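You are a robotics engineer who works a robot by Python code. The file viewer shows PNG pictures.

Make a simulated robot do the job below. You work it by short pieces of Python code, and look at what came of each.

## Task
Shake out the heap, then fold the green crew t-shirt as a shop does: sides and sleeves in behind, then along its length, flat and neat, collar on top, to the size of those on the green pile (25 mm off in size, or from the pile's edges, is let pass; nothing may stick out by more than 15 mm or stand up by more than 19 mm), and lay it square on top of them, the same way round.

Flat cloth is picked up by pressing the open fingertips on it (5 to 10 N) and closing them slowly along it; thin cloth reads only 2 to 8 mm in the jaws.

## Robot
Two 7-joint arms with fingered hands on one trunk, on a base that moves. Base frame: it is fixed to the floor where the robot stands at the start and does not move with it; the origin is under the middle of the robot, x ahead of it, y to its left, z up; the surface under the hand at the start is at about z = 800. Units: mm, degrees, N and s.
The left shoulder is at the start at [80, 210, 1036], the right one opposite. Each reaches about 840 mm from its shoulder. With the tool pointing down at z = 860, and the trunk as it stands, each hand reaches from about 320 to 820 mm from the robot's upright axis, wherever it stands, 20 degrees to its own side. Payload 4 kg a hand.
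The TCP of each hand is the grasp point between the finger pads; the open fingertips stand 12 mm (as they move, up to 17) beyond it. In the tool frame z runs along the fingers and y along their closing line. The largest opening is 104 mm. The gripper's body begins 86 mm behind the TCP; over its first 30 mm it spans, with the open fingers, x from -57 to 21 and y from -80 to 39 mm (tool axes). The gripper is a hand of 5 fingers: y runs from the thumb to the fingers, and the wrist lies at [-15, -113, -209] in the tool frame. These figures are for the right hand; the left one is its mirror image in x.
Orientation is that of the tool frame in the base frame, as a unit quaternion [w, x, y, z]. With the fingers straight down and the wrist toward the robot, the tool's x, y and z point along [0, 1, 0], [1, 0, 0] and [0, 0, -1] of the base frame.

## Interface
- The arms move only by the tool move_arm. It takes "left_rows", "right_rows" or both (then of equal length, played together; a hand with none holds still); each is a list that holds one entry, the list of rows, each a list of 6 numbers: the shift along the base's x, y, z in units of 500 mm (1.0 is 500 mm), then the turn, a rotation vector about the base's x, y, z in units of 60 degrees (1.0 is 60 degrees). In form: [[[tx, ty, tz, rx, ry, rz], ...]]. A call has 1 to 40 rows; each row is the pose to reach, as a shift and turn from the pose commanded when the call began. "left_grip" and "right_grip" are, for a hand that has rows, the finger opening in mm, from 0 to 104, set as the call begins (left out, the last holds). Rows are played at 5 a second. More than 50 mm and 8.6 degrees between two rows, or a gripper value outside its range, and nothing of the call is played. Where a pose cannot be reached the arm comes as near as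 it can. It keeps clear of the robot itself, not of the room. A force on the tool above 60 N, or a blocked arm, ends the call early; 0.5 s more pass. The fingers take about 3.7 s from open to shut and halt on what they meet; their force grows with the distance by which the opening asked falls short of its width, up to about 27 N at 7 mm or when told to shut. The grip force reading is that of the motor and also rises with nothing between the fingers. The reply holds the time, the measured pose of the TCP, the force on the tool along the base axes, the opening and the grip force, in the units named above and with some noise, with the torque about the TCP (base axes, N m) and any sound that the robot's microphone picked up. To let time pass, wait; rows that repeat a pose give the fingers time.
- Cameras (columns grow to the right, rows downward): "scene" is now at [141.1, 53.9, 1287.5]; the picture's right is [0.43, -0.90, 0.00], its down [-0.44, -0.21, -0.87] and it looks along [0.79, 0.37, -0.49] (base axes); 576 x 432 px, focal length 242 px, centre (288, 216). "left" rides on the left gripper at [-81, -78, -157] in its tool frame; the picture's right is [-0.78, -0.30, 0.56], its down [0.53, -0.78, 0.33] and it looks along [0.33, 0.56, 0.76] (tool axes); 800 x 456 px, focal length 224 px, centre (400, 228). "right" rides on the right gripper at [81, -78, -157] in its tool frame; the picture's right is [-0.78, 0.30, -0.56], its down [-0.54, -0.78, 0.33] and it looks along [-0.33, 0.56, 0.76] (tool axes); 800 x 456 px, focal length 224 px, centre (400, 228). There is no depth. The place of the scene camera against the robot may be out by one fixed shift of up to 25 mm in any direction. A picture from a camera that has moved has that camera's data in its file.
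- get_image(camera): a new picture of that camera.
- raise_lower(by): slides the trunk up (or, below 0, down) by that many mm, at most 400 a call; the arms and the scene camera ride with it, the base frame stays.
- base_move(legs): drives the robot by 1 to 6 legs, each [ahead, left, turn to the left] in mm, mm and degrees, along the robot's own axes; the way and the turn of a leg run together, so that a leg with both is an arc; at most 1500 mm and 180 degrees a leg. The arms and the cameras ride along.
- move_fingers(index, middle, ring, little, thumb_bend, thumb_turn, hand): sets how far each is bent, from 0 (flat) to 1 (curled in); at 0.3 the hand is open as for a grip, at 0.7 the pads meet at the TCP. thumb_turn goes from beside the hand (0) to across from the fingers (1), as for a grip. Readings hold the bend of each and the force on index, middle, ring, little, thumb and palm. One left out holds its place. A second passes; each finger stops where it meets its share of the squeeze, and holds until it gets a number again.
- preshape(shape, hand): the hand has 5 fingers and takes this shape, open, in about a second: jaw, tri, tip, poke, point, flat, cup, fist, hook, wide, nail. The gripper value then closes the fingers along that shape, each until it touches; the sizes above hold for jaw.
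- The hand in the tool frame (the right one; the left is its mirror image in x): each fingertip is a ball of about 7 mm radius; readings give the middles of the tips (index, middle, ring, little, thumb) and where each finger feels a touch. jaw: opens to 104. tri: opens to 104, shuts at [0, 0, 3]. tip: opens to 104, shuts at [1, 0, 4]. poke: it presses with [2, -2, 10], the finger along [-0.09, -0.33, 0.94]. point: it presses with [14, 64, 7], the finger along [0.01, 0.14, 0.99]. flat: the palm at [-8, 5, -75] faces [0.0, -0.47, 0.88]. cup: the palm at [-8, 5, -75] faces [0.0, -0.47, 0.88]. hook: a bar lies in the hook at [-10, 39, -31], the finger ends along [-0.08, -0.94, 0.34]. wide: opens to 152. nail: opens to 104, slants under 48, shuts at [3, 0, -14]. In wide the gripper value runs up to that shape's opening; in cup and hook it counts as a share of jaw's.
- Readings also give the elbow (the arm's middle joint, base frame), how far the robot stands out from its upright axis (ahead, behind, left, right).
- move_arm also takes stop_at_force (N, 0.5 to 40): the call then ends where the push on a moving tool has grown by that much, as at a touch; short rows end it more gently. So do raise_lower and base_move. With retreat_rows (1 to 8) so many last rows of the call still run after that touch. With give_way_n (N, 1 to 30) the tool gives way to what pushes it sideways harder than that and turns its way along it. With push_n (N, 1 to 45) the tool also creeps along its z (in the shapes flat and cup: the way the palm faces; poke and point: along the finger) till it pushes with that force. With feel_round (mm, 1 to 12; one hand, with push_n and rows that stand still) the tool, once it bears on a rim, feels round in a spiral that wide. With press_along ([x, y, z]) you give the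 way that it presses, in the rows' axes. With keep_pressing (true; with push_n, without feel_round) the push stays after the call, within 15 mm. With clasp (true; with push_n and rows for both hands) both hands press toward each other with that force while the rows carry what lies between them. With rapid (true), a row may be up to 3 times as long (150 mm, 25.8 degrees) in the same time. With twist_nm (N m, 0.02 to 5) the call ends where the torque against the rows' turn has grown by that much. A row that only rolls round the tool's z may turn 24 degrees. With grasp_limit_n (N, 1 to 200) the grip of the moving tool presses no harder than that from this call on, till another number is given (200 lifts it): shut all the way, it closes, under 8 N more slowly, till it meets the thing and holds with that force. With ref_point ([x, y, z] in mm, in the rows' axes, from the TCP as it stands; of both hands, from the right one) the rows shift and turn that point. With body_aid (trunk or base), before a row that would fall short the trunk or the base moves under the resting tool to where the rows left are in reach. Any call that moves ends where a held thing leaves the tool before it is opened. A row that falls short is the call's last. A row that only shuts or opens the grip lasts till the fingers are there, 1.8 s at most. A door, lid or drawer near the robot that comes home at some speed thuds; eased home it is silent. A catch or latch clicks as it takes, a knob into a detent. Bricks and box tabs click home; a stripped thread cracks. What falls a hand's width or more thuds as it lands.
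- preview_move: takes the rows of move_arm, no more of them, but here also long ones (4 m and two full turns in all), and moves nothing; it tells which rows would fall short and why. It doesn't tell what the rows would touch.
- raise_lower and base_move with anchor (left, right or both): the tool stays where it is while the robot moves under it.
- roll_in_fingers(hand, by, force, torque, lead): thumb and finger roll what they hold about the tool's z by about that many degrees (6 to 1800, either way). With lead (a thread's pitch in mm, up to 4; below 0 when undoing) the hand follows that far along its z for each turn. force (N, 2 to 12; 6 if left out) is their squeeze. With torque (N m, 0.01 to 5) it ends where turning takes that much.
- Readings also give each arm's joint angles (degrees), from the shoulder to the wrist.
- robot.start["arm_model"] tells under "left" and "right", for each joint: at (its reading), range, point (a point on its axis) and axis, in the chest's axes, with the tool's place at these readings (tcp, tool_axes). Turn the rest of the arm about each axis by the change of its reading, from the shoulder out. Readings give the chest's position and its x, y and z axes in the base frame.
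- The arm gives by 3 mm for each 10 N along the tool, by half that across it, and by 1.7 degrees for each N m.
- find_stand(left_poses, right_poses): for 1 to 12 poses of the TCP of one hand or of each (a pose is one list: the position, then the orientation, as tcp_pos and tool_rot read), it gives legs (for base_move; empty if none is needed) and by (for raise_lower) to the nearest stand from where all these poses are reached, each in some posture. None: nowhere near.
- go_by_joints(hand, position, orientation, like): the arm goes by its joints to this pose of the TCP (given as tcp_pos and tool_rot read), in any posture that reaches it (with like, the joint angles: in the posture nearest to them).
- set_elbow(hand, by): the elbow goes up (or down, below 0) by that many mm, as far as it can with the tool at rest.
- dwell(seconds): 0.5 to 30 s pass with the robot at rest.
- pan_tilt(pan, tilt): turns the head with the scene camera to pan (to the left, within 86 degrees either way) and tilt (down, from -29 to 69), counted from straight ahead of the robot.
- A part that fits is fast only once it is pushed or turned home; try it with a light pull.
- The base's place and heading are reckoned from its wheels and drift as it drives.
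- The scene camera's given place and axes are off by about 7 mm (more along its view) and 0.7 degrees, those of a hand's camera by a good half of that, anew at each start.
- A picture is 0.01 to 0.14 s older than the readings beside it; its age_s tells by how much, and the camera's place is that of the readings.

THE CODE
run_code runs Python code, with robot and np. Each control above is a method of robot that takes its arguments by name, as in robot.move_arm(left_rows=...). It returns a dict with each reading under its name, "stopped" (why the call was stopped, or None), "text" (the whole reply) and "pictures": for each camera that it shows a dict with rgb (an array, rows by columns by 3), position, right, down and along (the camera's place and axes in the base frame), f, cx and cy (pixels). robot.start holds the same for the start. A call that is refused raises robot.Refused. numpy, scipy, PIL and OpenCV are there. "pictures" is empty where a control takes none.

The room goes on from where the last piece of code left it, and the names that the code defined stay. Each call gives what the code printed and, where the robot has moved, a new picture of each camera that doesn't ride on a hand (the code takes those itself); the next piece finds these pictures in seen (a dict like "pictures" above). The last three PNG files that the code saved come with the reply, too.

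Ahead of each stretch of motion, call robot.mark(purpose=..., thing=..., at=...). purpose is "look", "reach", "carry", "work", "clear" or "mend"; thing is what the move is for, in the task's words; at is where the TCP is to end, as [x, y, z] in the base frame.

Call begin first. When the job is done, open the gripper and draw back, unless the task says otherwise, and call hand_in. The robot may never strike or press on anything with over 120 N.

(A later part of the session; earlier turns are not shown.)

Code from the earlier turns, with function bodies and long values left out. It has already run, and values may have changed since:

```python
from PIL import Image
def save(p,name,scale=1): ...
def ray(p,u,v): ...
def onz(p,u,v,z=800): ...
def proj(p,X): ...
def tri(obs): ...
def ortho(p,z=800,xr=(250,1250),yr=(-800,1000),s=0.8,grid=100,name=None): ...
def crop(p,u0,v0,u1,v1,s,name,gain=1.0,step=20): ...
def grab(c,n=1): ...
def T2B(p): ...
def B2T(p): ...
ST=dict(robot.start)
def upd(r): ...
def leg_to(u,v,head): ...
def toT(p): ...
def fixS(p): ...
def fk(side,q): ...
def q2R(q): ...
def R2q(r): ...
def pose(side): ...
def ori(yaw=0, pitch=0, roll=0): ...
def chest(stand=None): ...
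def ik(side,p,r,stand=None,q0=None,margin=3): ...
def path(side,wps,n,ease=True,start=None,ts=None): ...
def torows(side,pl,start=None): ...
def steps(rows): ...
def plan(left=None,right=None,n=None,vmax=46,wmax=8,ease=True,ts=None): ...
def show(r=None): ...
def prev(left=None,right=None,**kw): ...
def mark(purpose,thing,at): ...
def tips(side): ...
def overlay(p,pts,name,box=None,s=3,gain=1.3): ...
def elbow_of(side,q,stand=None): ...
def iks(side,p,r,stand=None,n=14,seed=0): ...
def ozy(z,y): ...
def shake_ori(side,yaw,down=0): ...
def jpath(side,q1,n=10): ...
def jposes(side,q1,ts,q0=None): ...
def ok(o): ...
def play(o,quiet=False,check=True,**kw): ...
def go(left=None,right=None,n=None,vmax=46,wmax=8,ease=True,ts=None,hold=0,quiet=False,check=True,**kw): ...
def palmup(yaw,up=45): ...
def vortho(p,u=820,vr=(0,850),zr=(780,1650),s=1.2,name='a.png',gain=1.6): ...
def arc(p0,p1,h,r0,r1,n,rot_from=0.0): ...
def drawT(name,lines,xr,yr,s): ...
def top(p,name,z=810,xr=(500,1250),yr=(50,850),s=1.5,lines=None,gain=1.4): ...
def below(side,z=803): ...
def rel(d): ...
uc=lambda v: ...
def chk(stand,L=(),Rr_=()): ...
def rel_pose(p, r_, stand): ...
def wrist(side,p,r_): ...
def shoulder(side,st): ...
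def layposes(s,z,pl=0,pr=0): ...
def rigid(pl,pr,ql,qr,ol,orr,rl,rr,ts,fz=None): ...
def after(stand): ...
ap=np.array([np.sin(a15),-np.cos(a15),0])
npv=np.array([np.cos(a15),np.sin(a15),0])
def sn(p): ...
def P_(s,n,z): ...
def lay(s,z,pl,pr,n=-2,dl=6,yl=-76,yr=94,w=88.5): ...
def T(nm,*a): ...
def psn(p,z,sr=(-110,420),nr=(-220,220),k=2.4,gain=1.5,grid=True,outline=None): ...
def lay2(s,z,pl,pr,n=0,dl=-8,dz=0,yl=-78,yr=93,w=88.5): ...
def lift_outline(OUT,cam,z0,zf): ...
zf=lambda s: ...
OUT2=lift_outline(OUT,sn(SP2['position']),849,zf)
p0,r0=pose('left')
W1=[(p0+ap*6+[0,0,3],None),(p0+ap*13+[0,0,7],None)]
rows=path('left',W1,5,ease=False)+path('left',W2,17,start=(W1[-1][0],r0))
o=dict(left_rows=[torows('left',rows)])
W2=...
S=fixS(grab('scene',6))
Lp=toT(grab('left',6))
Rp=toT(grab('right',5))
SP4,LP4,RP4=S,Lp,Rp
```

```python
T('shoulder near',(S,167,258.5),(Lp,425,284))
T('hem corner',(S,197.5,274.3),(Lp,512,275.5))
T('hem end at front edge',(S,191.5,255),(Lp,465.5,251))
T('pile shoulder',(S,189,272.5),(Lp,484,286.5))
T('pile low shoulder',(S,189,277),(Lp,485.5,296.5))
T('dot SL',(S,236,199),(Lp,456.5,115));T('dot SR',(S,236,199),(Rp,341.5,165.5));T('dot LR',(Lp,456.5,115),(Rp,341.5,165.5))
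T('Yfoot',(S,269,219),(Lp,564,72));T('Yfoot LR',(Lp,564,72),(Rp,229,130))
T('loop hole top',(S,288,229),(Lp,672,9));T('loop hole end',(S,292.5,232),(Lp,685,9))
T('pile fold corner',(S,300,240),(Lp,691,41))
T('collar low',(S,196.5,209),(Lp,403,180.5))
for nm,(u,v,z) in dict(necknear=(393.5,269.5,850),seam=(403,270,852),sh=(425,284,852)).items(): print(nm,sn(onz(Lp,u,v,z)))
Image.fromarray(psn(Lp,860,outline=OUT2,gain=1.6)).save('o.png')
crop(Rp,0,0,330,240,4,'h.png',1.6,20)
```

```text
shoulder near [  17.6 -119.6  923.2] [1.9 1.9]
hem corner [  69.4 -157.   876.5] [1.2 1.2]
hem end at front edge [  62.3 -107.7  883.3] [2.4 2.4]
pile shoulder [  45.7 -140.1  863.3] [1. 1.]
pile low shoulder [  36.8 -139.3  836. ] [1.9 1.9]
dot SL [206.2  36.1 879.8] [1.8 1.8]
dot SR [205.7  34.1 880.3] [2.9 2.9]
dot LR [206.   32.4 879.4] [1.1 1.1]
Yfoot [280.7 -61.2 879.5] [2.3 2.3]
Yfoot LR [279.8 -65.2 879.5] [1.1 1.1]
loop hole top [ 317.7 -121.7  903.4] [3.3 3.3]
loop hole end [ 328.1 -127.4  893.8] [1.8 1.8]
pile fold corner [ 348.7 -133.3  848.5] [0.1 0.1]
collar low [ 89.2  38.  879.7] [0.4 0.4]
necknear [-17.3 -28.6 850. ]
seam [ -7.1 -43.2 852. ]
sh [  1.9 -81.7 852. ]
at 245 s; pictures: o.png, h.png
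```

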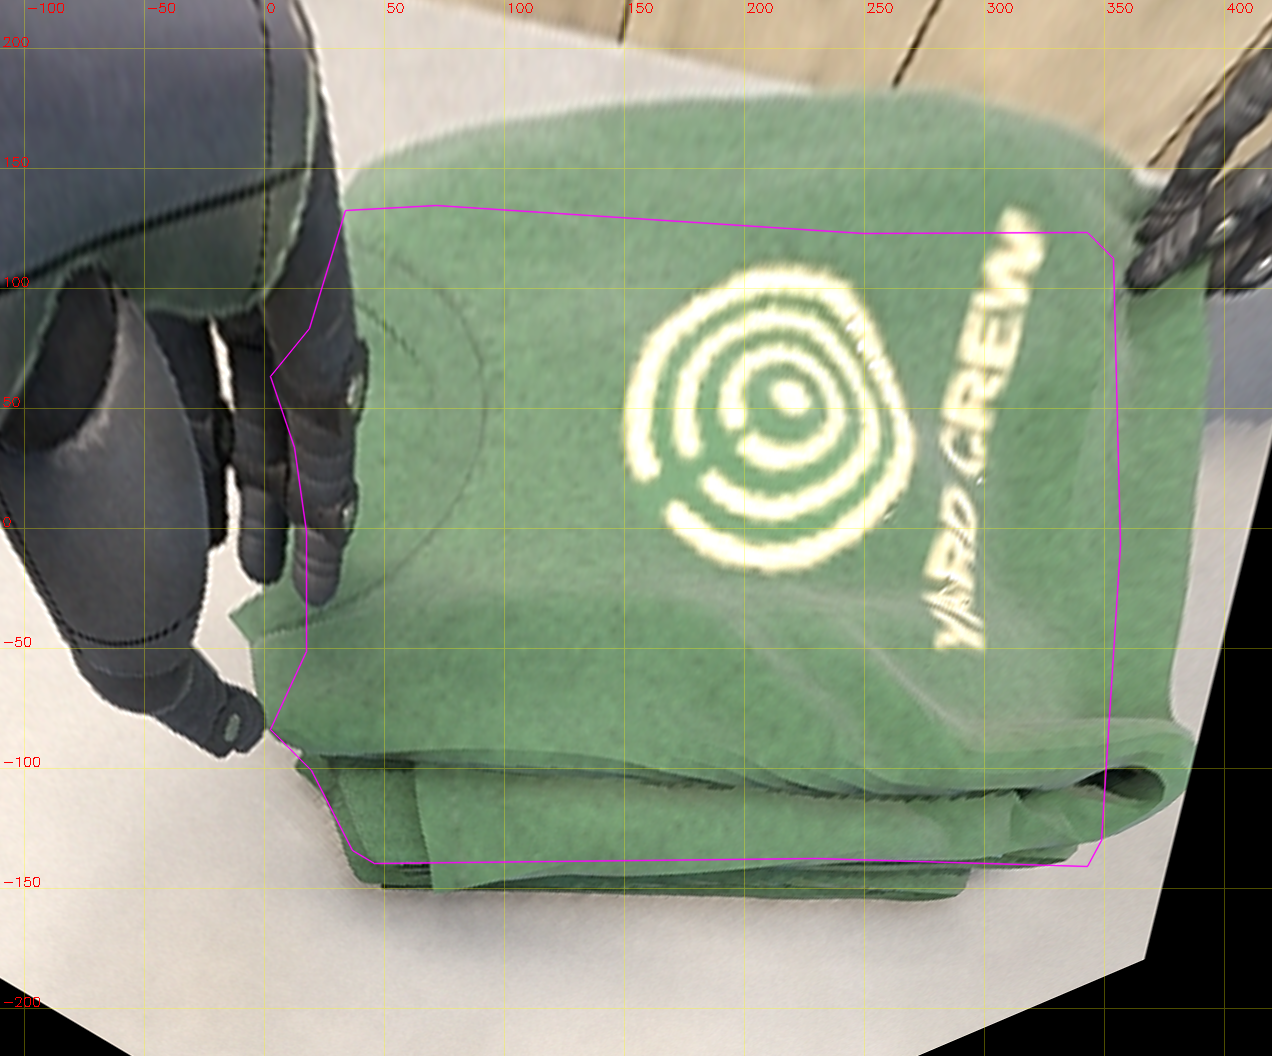

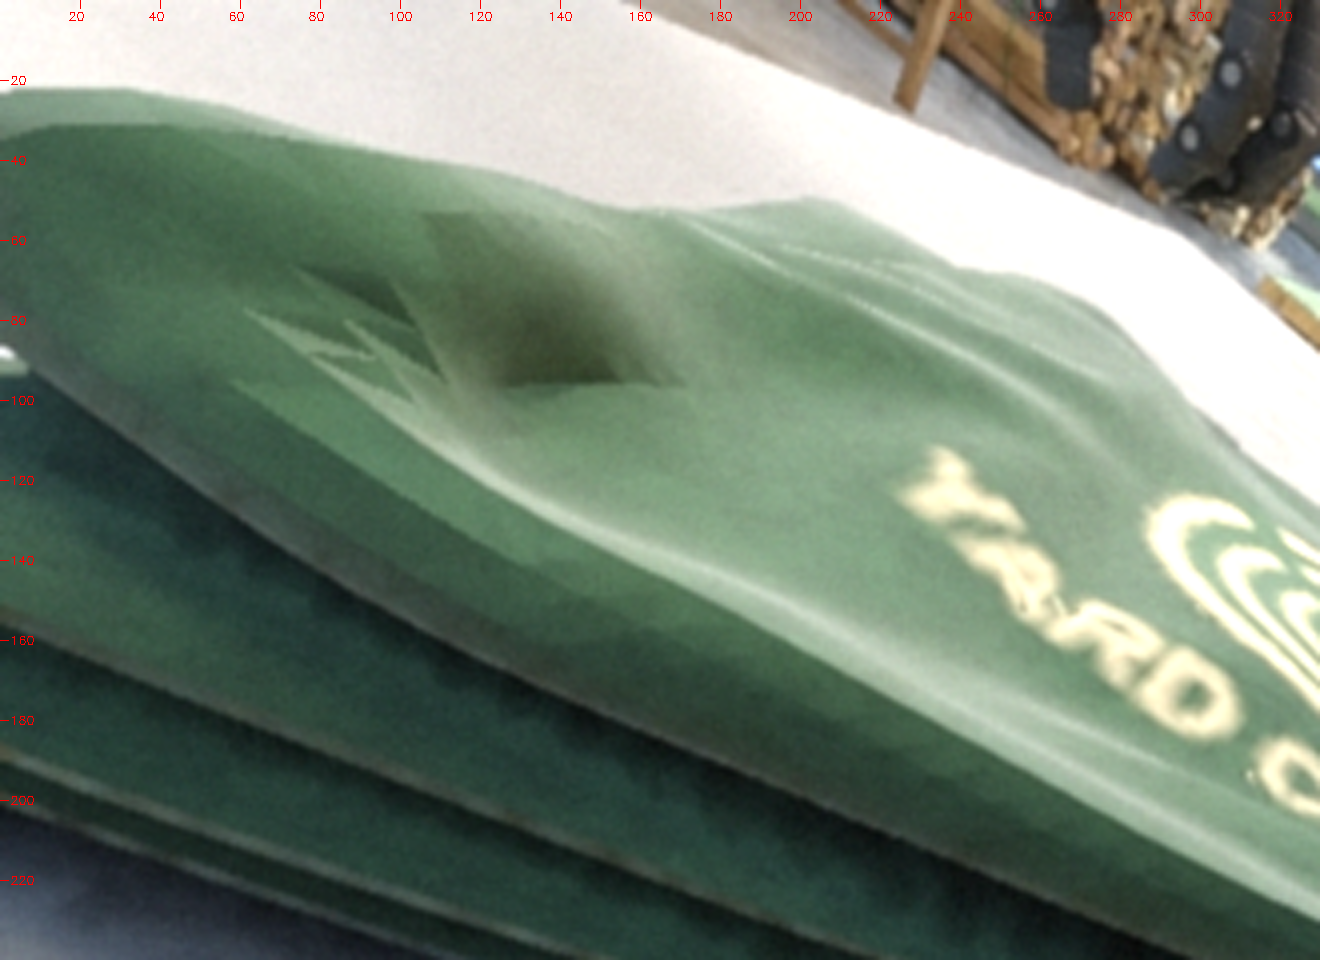

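```python
PS=P_(36,-84,882)
mark('mend','green crew t-shirt (near shoulder)',PS)
r=go(left=[(P_(30,-90,912),ori(2,5)),(PS,ori(10,5))],vmax=20,hold=1,left_grip=34)
print([sn(t) for t in tips('left')])
Lp=toT(grab('left',3));S=fixS(grab('scene',2))
crop(Lp,310,150,570,380,4.5,'h.png',1.6,10)
```

```text
t 246.4 stopped None
left [907.3 -97.  881.5] z [0.09, 0.02, -1.0] y [0.98, 0.17, 0.09] F [ 0.8  0.  -0.6] open 34.0 grip 0.0 ff [0.0, 0.0, 0.1, 0.0, 0.1, 0.1] q [51.0, 33.0, -90.0, 103.0, 11.0, -65.0, 35.0]
right [1158.1 -364.6  880.2] z [-0.02, 0.51, -0.86] y [-0.05, 0.86, 0.51] F [-1.4  3.6  7.7] open 0.0 grip 27.3 ff [0.0, 0.0, 0.0, 0.0, 0.1, 0.0] q [32.0, 51.0, -9.0, 24.0, 75.0, -89.0, -106.0]
chest [ 505.5 -376.1 1261. ]
["left joints allow a turn about the tool's z of: [200.0, -90.0]"]
[array([ 44.8, -60.9, 879.5]), array([ 27.8, -58.3, 879.8]), array([ 11.1, -56.7, 883.9]), array([ -2.9, -55.3, 896.2]), array([  34.4, -108.5,  875.9])]
at 247 s; pictures: scene, h.png
```

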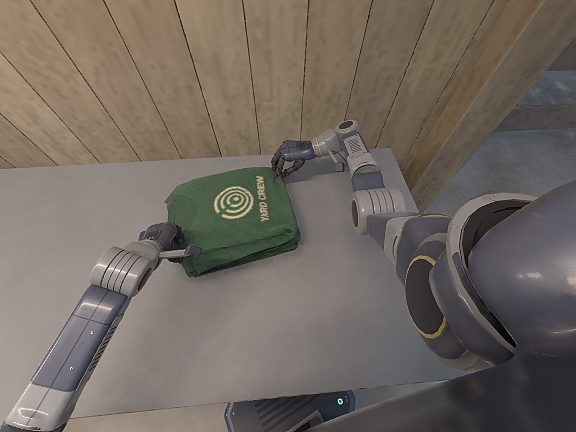

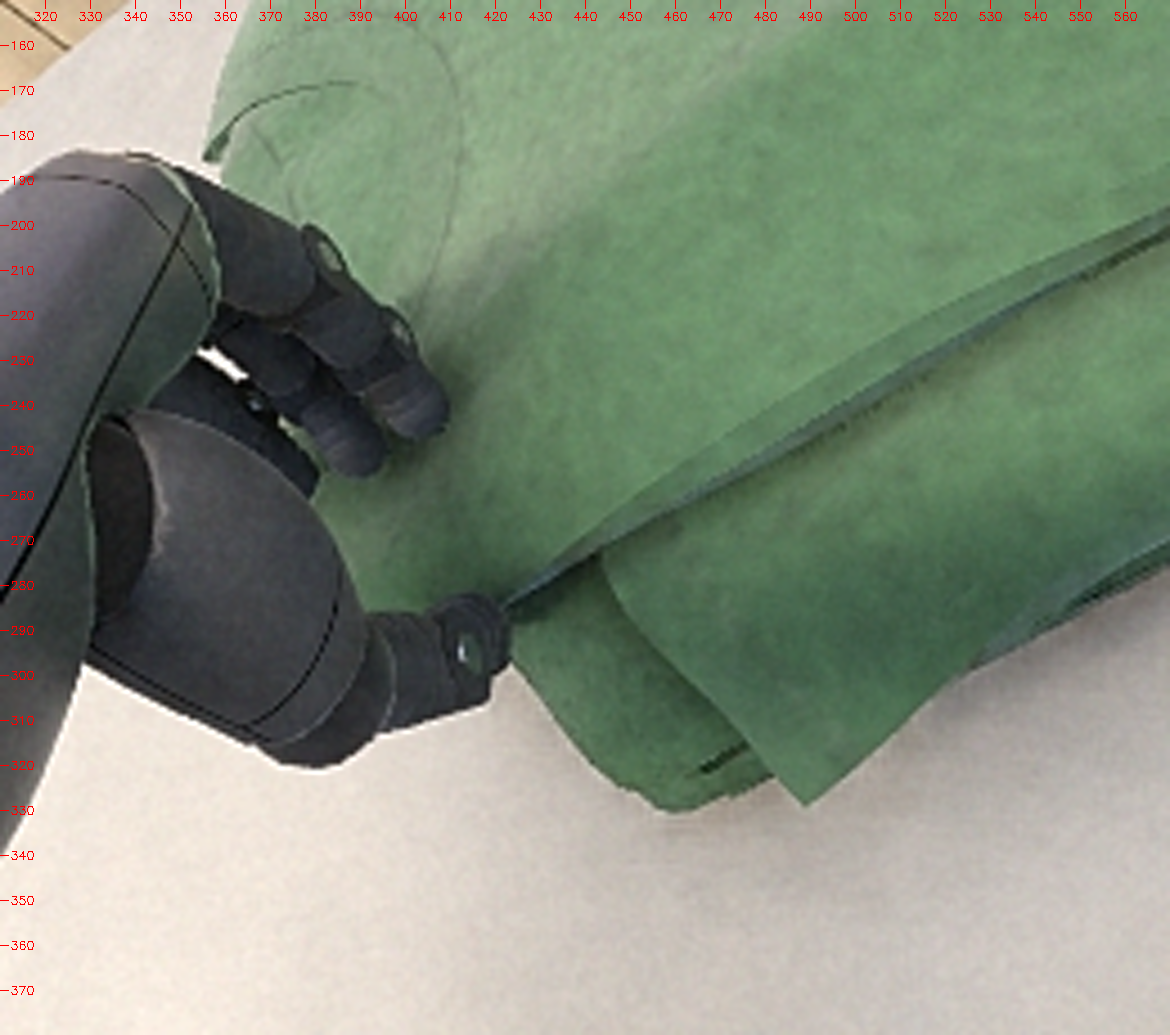

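```python
T('hem corner',(LP4,512,275.5),(Lp,489.3,329));T('hem end',(LP4,465.5,251),(Lp,443,273));T('pile slit',(LP4,491.5,281.5),(Lp,465,322))
r=play(dict(left_rows=[[rel([0,0,-3])]+[rel([0,0,-6])]*5]),check=False,push_n=5)
print([sn(t) for t in tips('left')])
Lp=toT(grab('left',3))
crop(Lp,310,150,570,380,4.5,'h.png',1.6,10)
```

```text
hem corner [  71.  -149.8  856.8] [0.3 0.3]
hem end [  62.7 -100.   864.7] [0.6 0.6]
pile slit [  54.2 -135.1  845.1] [0.2 0.2]
t 247.9 stopped None
left [908.3 -97.8 871.6] z [0.09, 0.01, -1.0] y [0.98, 0.17, 0.09] F [0.6 1.1 5. ] open 35.2 grip 0.1 ff [0.0, 0.1, 0.0, 0.1, 1.7, 0.0] q [52.0, 32.0, -92.0, 101.0, 10.0, -62.0, 34.0]
right [1158.  -365.4  879.6] z [-0.02, 0.51, -0.86] y [-0.04, 0.86, 0.51] F [0.  3.6 7.4] open 0.0 grip 27.3 ff [0.1, 0.1, 0.0, 0.0, 0.0, 0.0] q [32.0, 51.0, -9.0, 24.0, 75.0, -89.0, -106.0]
chest [ 505.2 -376.8 1261. ]
["left joints allow a turn about the tool's z of: [200.0, -90.0]"]
[array([ 45.8, -60.1, 869.6]), array([ 28.8, -57.4, 869.9]), array([ 12.1, -55.8, 873.9]), array([ -2. , -54.4, 886.2]), array([  35.4, -107.6,  866. ])]
at 248 s; pictures: scene, h.png
```

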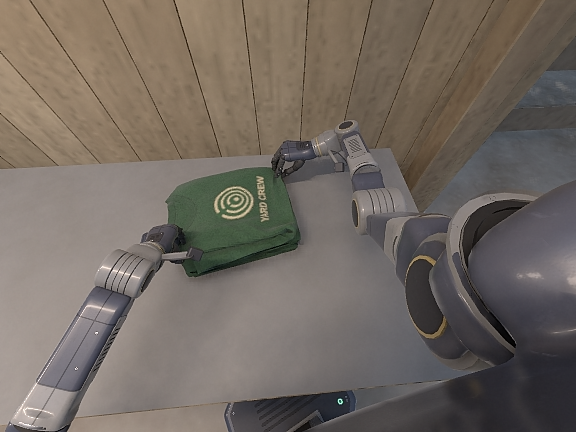

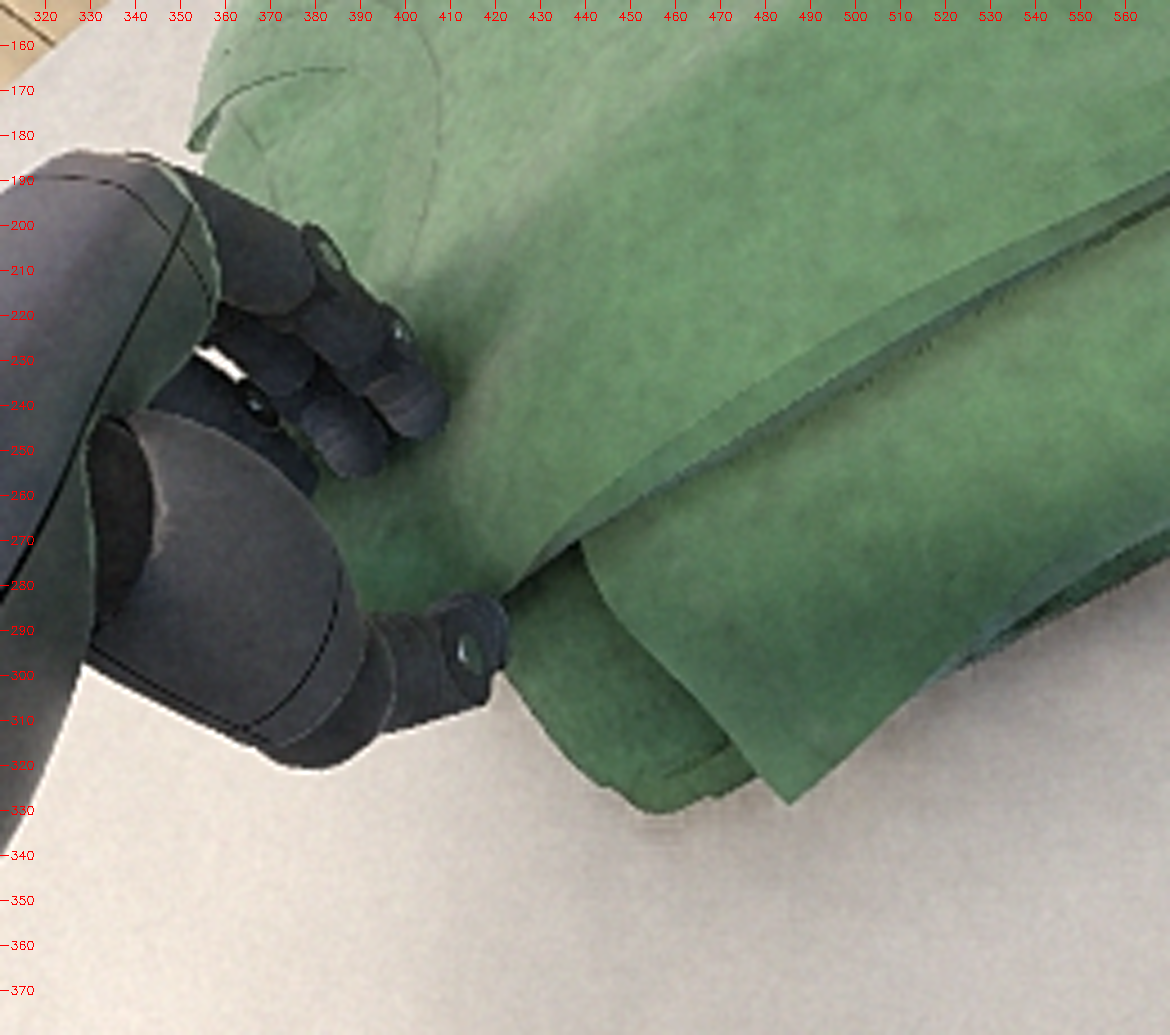

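```python
rows=[rel(npv*6*min(1,(i+1)/5)) for i in range(9)]
r=play(dict(left_rows=[rows]),check=False,push_n=5,left_grip=0)
print(sn(pose('left')[0]),[sn(t) for t in tips('left')])
Lp=toT(grab('left',3));S=fixS(grab('scene',3))
crop(Lp,310,150,570,380,4.5,'h.png',1.6,10)
Image.fromarray(psn(S,870,outline=OUT2)).save('s.png')
```

```text
t 250.2 stopped None
left [915.2 -94.5 873.5] z [0.09, 0.02, -1.0] y [0.98, 0.17, 0.1] F [2.2 1.6 5.1] open 0.3 grip 27.2 ff [0.0, 0.0, 0.0, 0.1, 0.0, 0.1] q [50.0, 33.0, -90.0, 100.0, 11.0, -62.0, 34.0]
right [1158.  -365.1  880.4] z [-0.02, 0.51, -0.86] y [-0.05, 0.86, 0.51] F [0.1 3.2 8.3] open 0.0 grip 27.2 ff [0.1, 0.1, 0.1, 0.0, 0.1, 0.1] q [32.0, 52.0, -9.0, 24.0, 75.0, -89.0, -106.0]
chest [ 504.9 -376.5 1261. ]
["left joints allow a turn about the tool's z of: [200.0, -90.0]"]
[ 36.1 -75.7 873.5] [array([ 50.2, -70.8, 870.6]), array([ 27.5, -66.8, 868.9]), array([  8.9, -71.5, 872.9]), array([ -5.2, -70.2, 886.7]), array([ 37.1, -84.6, 869.4])]
at 252 s; pictures: scene, h.png, s.png
```

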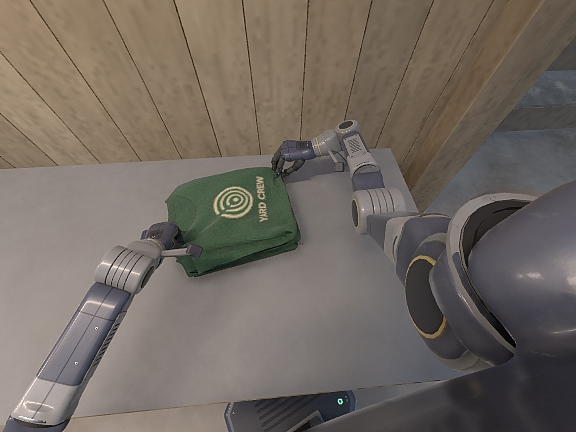

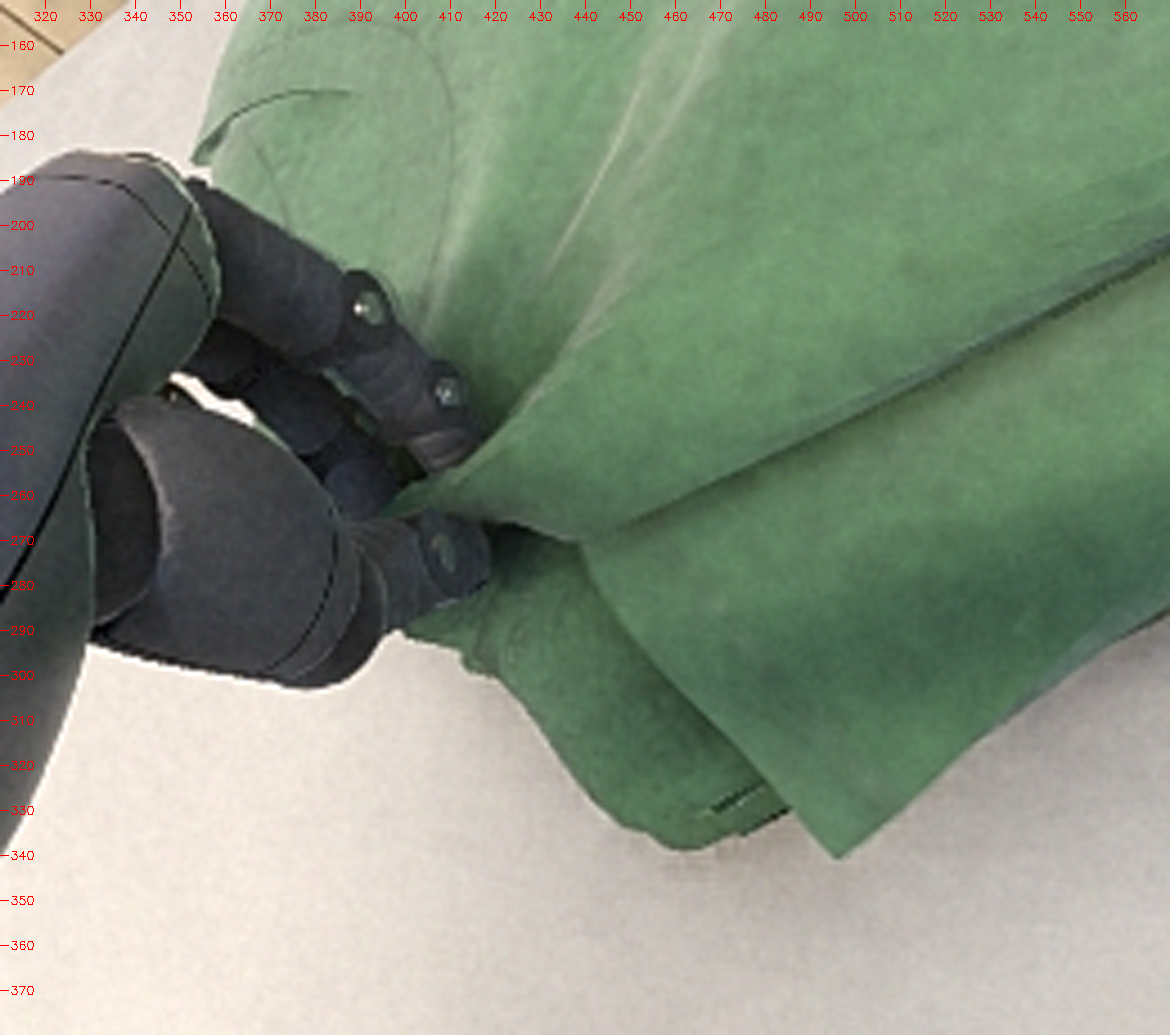

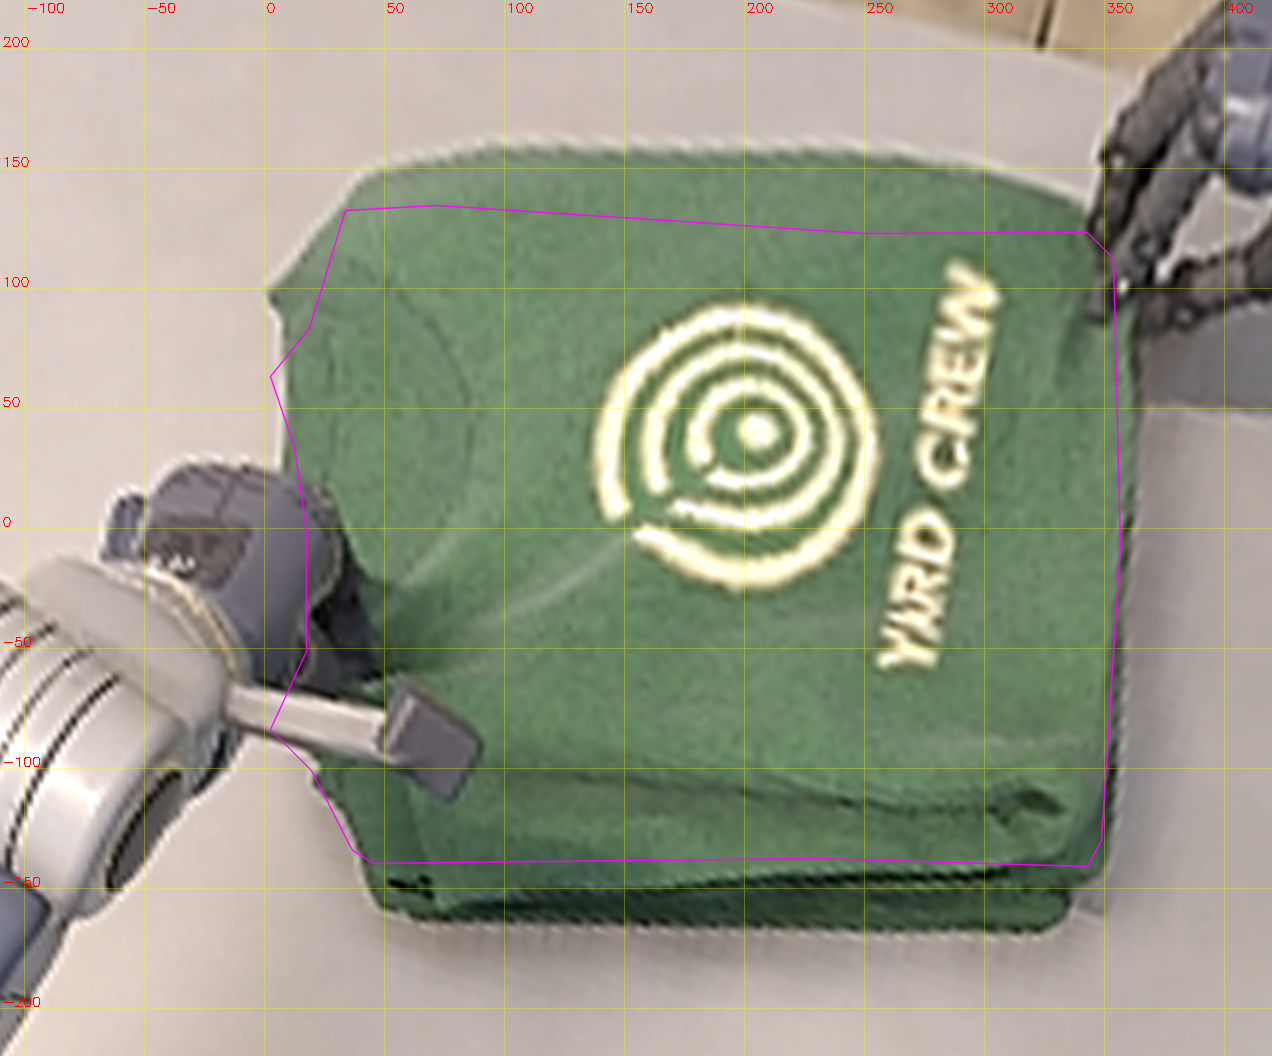

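```python
pr,orr=pose('right')
WL=[(P_(38,-80,897),ori(11,10)),(P_(48,-98,912),ori(14,18)),(P_(60,-116,905),ori(17,27)),(P_(60,-118,888),ori(17,32))]
WR=[(pr+[0,0,4],None),(pr+[0,0,5]-npv*3,None),(pr+[0,0,5]-npv*6-ap*2,None),(pr+[0,0,4]-npv*6-ap*2,None)]
mark('mend','green crew t-shirt (top half)',WL[-1][0])
r=go(left=WL,right=WR,n=11,ts=np.array([1,2,3,4.]),hold=1)
print(sn(pose('left')[0]),[sn(t) for t in tips('left')])
Lp=toT(grab('left',3));S=fixS(grab('scene',4));Rp=toT(grab('right',3))
Image.fromarray(psn(S,872,outline=OUT2)).save('s.png')
Image.fromarray(np.clip(np.vstack([Lp['rgb'],Rp['rgb']])*1.4,0,255).astype(np.uint8)).resize((1200,1368),Image.BICUBIC).save('h.png')
```

```text
t 255.5 stopped None
left [ 879.5 -128.6  884.2] z [0.5, 0.15, -0.85] y [0.82, 0.25, 0.52] F [ 0.3  0.3 -1.3] open 1.0 grip 27.2 ff [0.0, 0.0, 0.0, 0.0, 0.0, 0.0] q [82.0, 29.0, -137.0, 108.0, -46.0, -51.0, 77.0]
right [1151.9 -365.2  881.7] z [-0.02, 0.51, -0.86] y [-0.05, 0.86, 0.51] F [2.1 0.5 5.8] open 0.0 grip 26.4 ff [0.0, 0.0, 0.0, 0.0, 0.0, 0.0] q [32.0, 49.0, -10.0, 29.0, 74.0, -90.0, -103.0]
chest [ 505.8 -376.7 1260.8]
["left joints allow a turn about the tool's z of: [330.0, -170.0]", "right joints allow a turn about the tool's z of: [230.0, -10.0]"]
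[  59.9 -119.   884.2] [array([  62.7, -109.1,  885.3]), array([  49.2, -110.9,  884.3]), array([  33.3, -119. ,  885.1]), array([  18.3, -124.7,  896.5]), array([  58.9, -124.3,  877.4])]
at 256 s; pictures: scene, s.png, h.png
```

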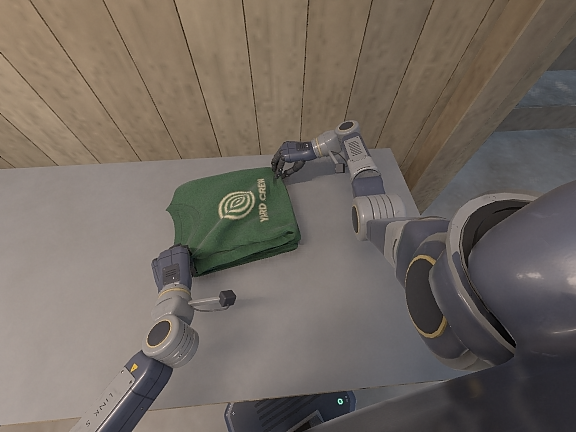

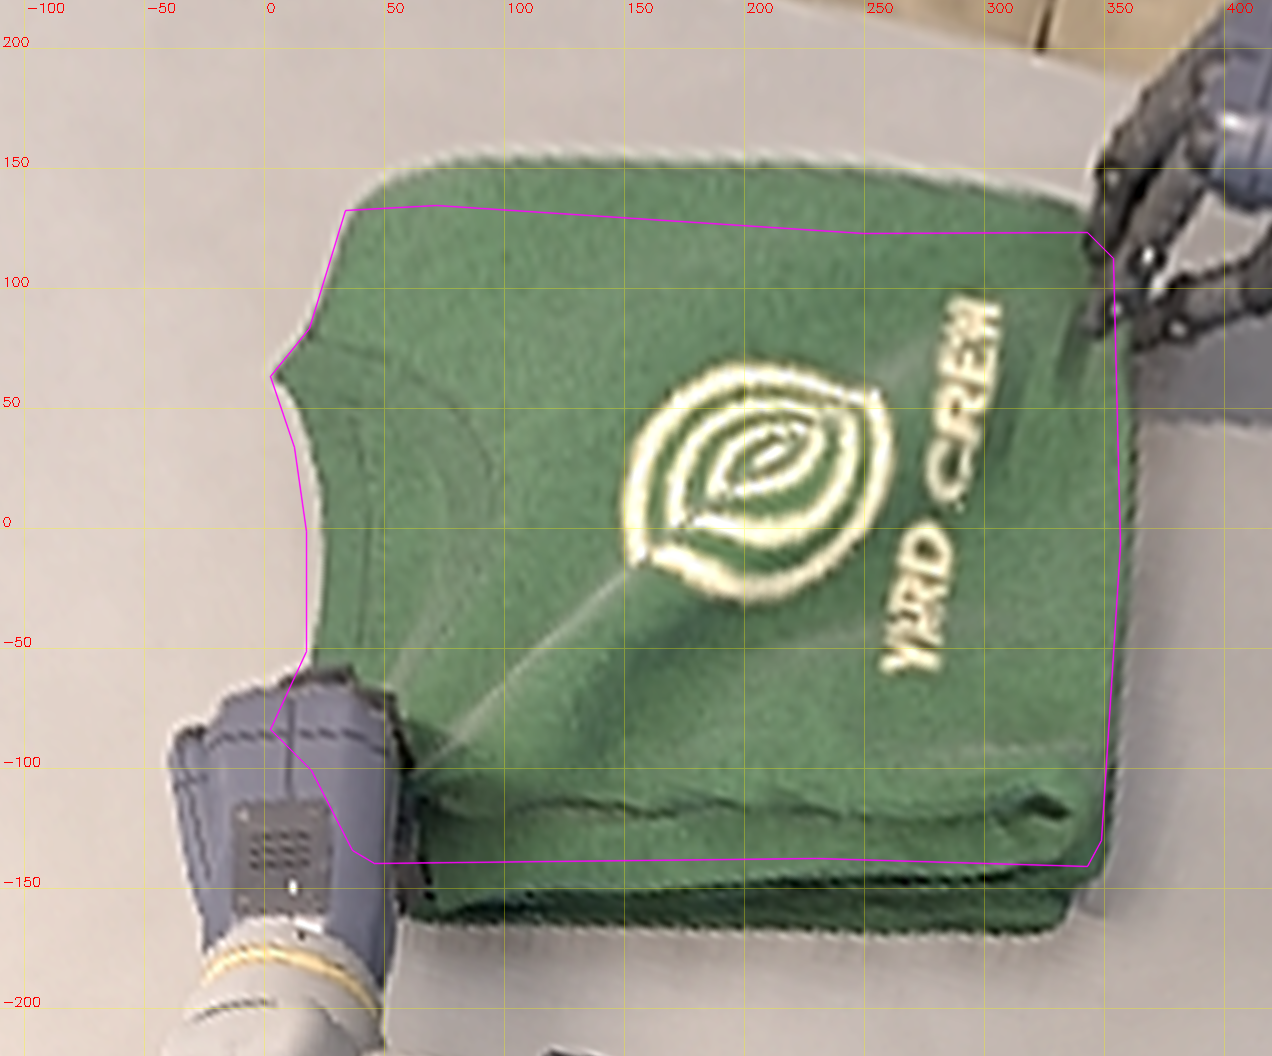

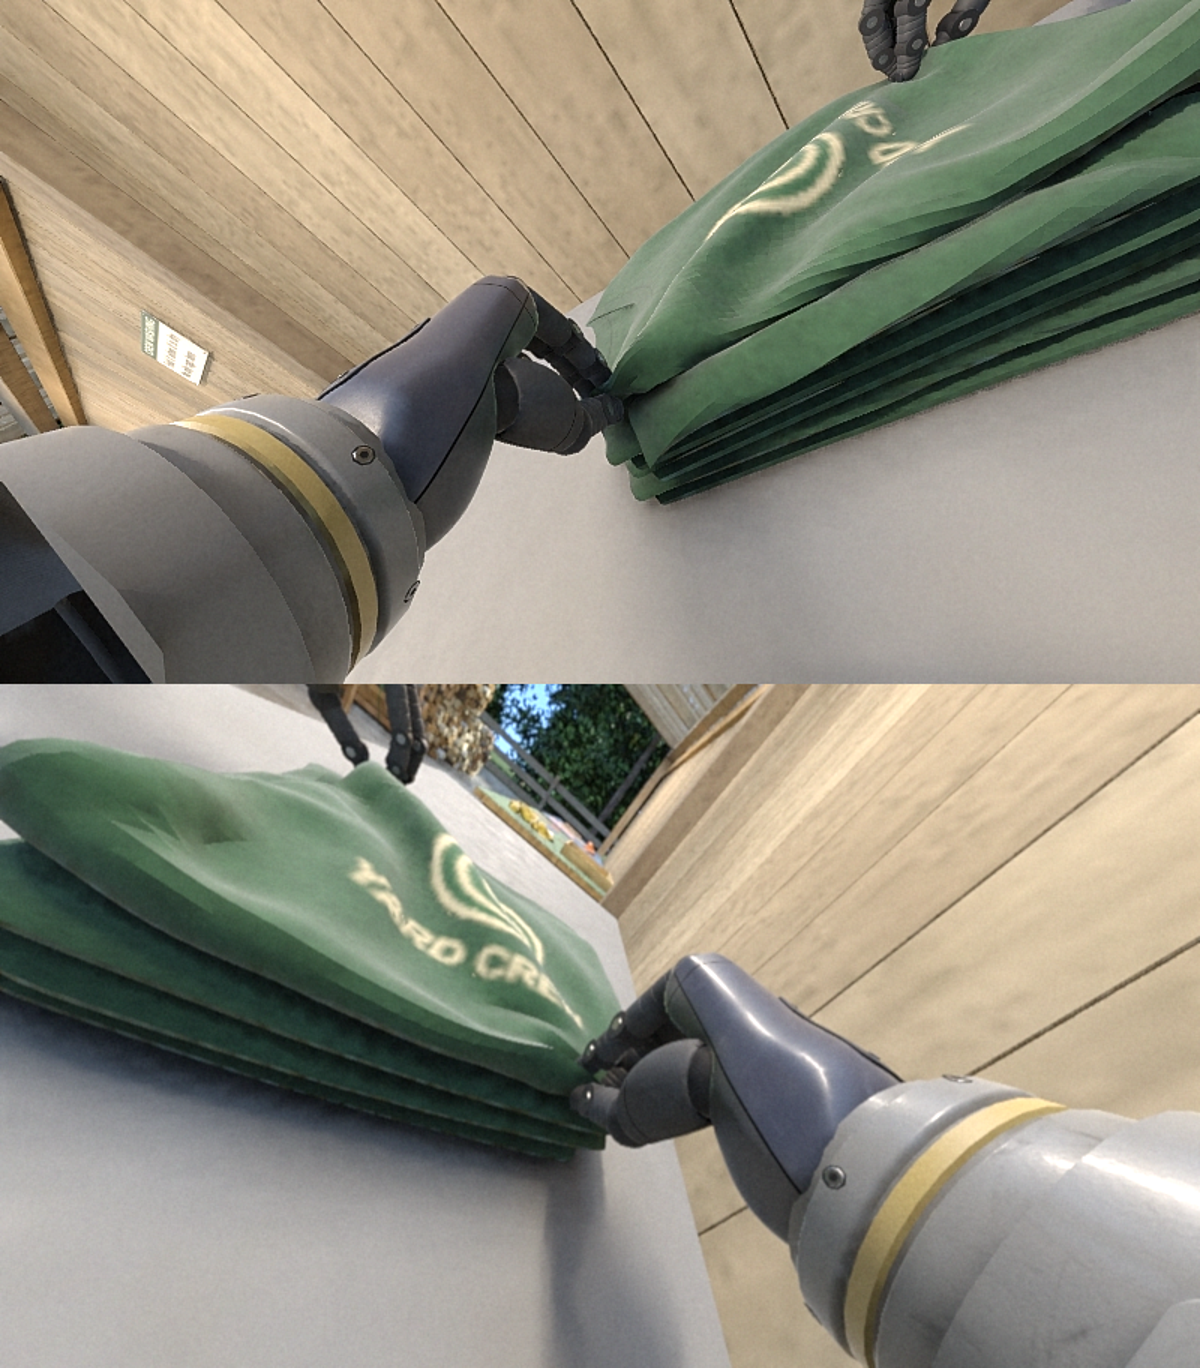

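```python
SP5,LP5,RP5=S,Lp,Rp
p0,r0=pose('right')
W1=[(p0+ap*6+[0,0,4],None),(p0+ap*13+[0,0,9],None)]
W2=[(P_(388,70,922),ori(88,27)),(P_(350,-30,950),ori(70,19)),(P_(295,-115,945),ori(55,13))]
chk(None,[],W2)
rows=path('right',W1,5,ease=False)+path('right',W2,10,start=(W1[-1][0],r0))
o=dict(right_rows=[torows('right',rows)]);print(steps(o['right_rows'][0]),ok(o))
chk(None,[],[(P_(295,-125,880),ori(55,13)),(P_(325,-160,875),ori(55,13)),(P_(300,-120,850),ori(55,26))])
print(ST['right_elbow'])
```

```text
right [1147.  -396.7  922. ] err 0.0 [42.0, 45.0, -22.0, 48.0, 79.0, -89.0, -89.0] elbow [ 855.4 -597.8 1034.8]
   right [1040.6 -385.8  950. ] err 0.0 [46.0, 17.0, -21.0, 99.0, 57.0, -87.0, -58.0] elbow [ 730.3 -566.6  968.2]
   right [ 944.3 -354.7  945. ] err 0.0 [41.0, -7.0, -26.0, 124.0, 31.0, -81.0, -41.0] elbow [ 613.4 -528.3  964.6]
(np.float64(35.42056718200241), np.float64(5.324199143555913)) (True, 'every row is in reach')
   right [ 934.6 -357.3  880. ] err 0.0 [26.0, -15.0, -10.0, 117.0, 34.0, -68.0, -50.0] elbow [ 570.6 -537.2  975.5]
   right [ 908.6 -395.3  875. ] err 0.0 [28.0, -22.0, -2.0, 120.0, 41.0, -71.0, -60.0] elbow [ 536.7 -529.   989.3]
   right [ 940.7 -360.8  850. ] err 0.0 [30.0, -21.0, -4.0, 107.0, 58.0, -58.0, -76.0] elbow [ 541.3 -526.4  987.3]
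[972.0, -375.0, 1050.0]
at 256 s; pictures: scene
```

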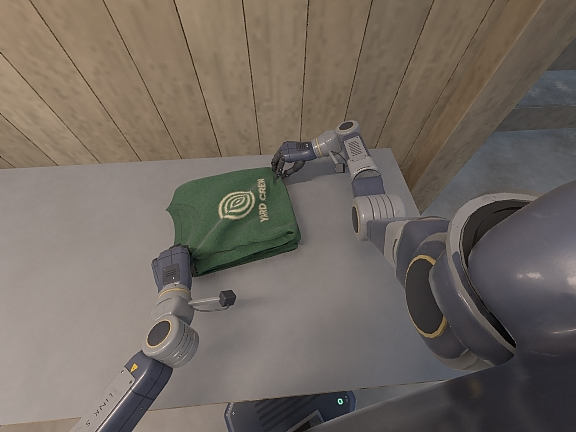

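```python
W2=[(P_(386,72,920),ori(93,27)),(P_(360,-15,940),ori(91,20)),(P_(320,-105,925),ori(90,13))]
chk(None,[],W2)
mark('clear','green crew t-shirt (fold end)',W1[-1][0])
r=play(dict(right_rows=[torows('right',path('right',W1,5,ease=False))]),right_grip=28,quiet=True)
mark('reach','green crew t-shirt (ridge to smooth)',W2[-1][0])
W2[-1]=(P_(320,-105,935),ori(90,13))
r=go(right=W2,vmax=36,quiet=True)
r=upd(robot.preshape(shape='flat',hand='right'));show(r)
print(ST['right_fingertips']);print([sn(t) for t in tips('right')])
Lp=toT(grab('left',3));S=fixS(grab('scene',4));Rp=toT(grab('right',3))
Image.fromarray(psn(S,876,outline=OUT2)).save('s.png')
Image.fromarray(np.clip(np.vstack([Lp['rgb'],Rp['rgb']])*1.4,0,255).astype(np.uint8)).resize((1200,1368),Image.BICUBIC).save('h.png')
```

```text
right [1148.5 -394.2  920. ] err 0.0 [42.0, 50.0, -29.0, 40.0, 86.0, -90.0, -94.0] elbow [ 873.5 -605.9 1053.9]
   right [1057.7 -391.6  940. ] err 0.0 [51.0, 33.0, -32.0, 78.0, 74.0, -94.0, -74.0] elbow [ 794.7 -608.4  998.3]
   right [ 960.4 -376.3  925. ] err 0.0 [55.0, 14.0, -35.0, 102.0, 59.0, -99.0, -67.0] elbow [ 711.1 -573.1  965.4]
t 261.1 stopped None
left [ 878.7 -128.4  883.8] z [0.5, 0.15, -0.85] y [0.82, 0.25, 0.52] F [-0.9 -1.3 -1.1] open 1.0 grip 26.1 ff [0.0, 0.1, 0.0, 0.1, 0.0, 0.1] q [82.0, 29.0, -137.0, 108.0, -46.0, -51.0, 78.0]
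right [ 960.6 -376.8  935. ] z [0.0, 0.23, -0.97] y [0.0, 0.97, 0.23] F [1.  0.9 2.6] open 0.0 grip 0.0 ff [0.1, 0.0, 0.1, 0.0, 0.0, 0.0] q [42.0, 14.0, -18.0, 103.0, 57.0, -104.0, -68.0]
chest [ 505.2 -376.5 1260.7]
[[11.1, 93.9, -21.4], [-11.3, 102.2, -13.6], [-32.5, 93.4, -20.5], [-54.5, 70.4, -30.1], [44.7, 54.3, -47.4]]
[array([234. , -93.2, 977.2]), array([230.3, -69. , 971.5]), array([245.6, -51.2, 976.3]), array([275.1, -36.3, 980.4]), array([ 268.3, -137.2,  993.5])]
at 261 s; pictures: scene, s.png, h.png
```

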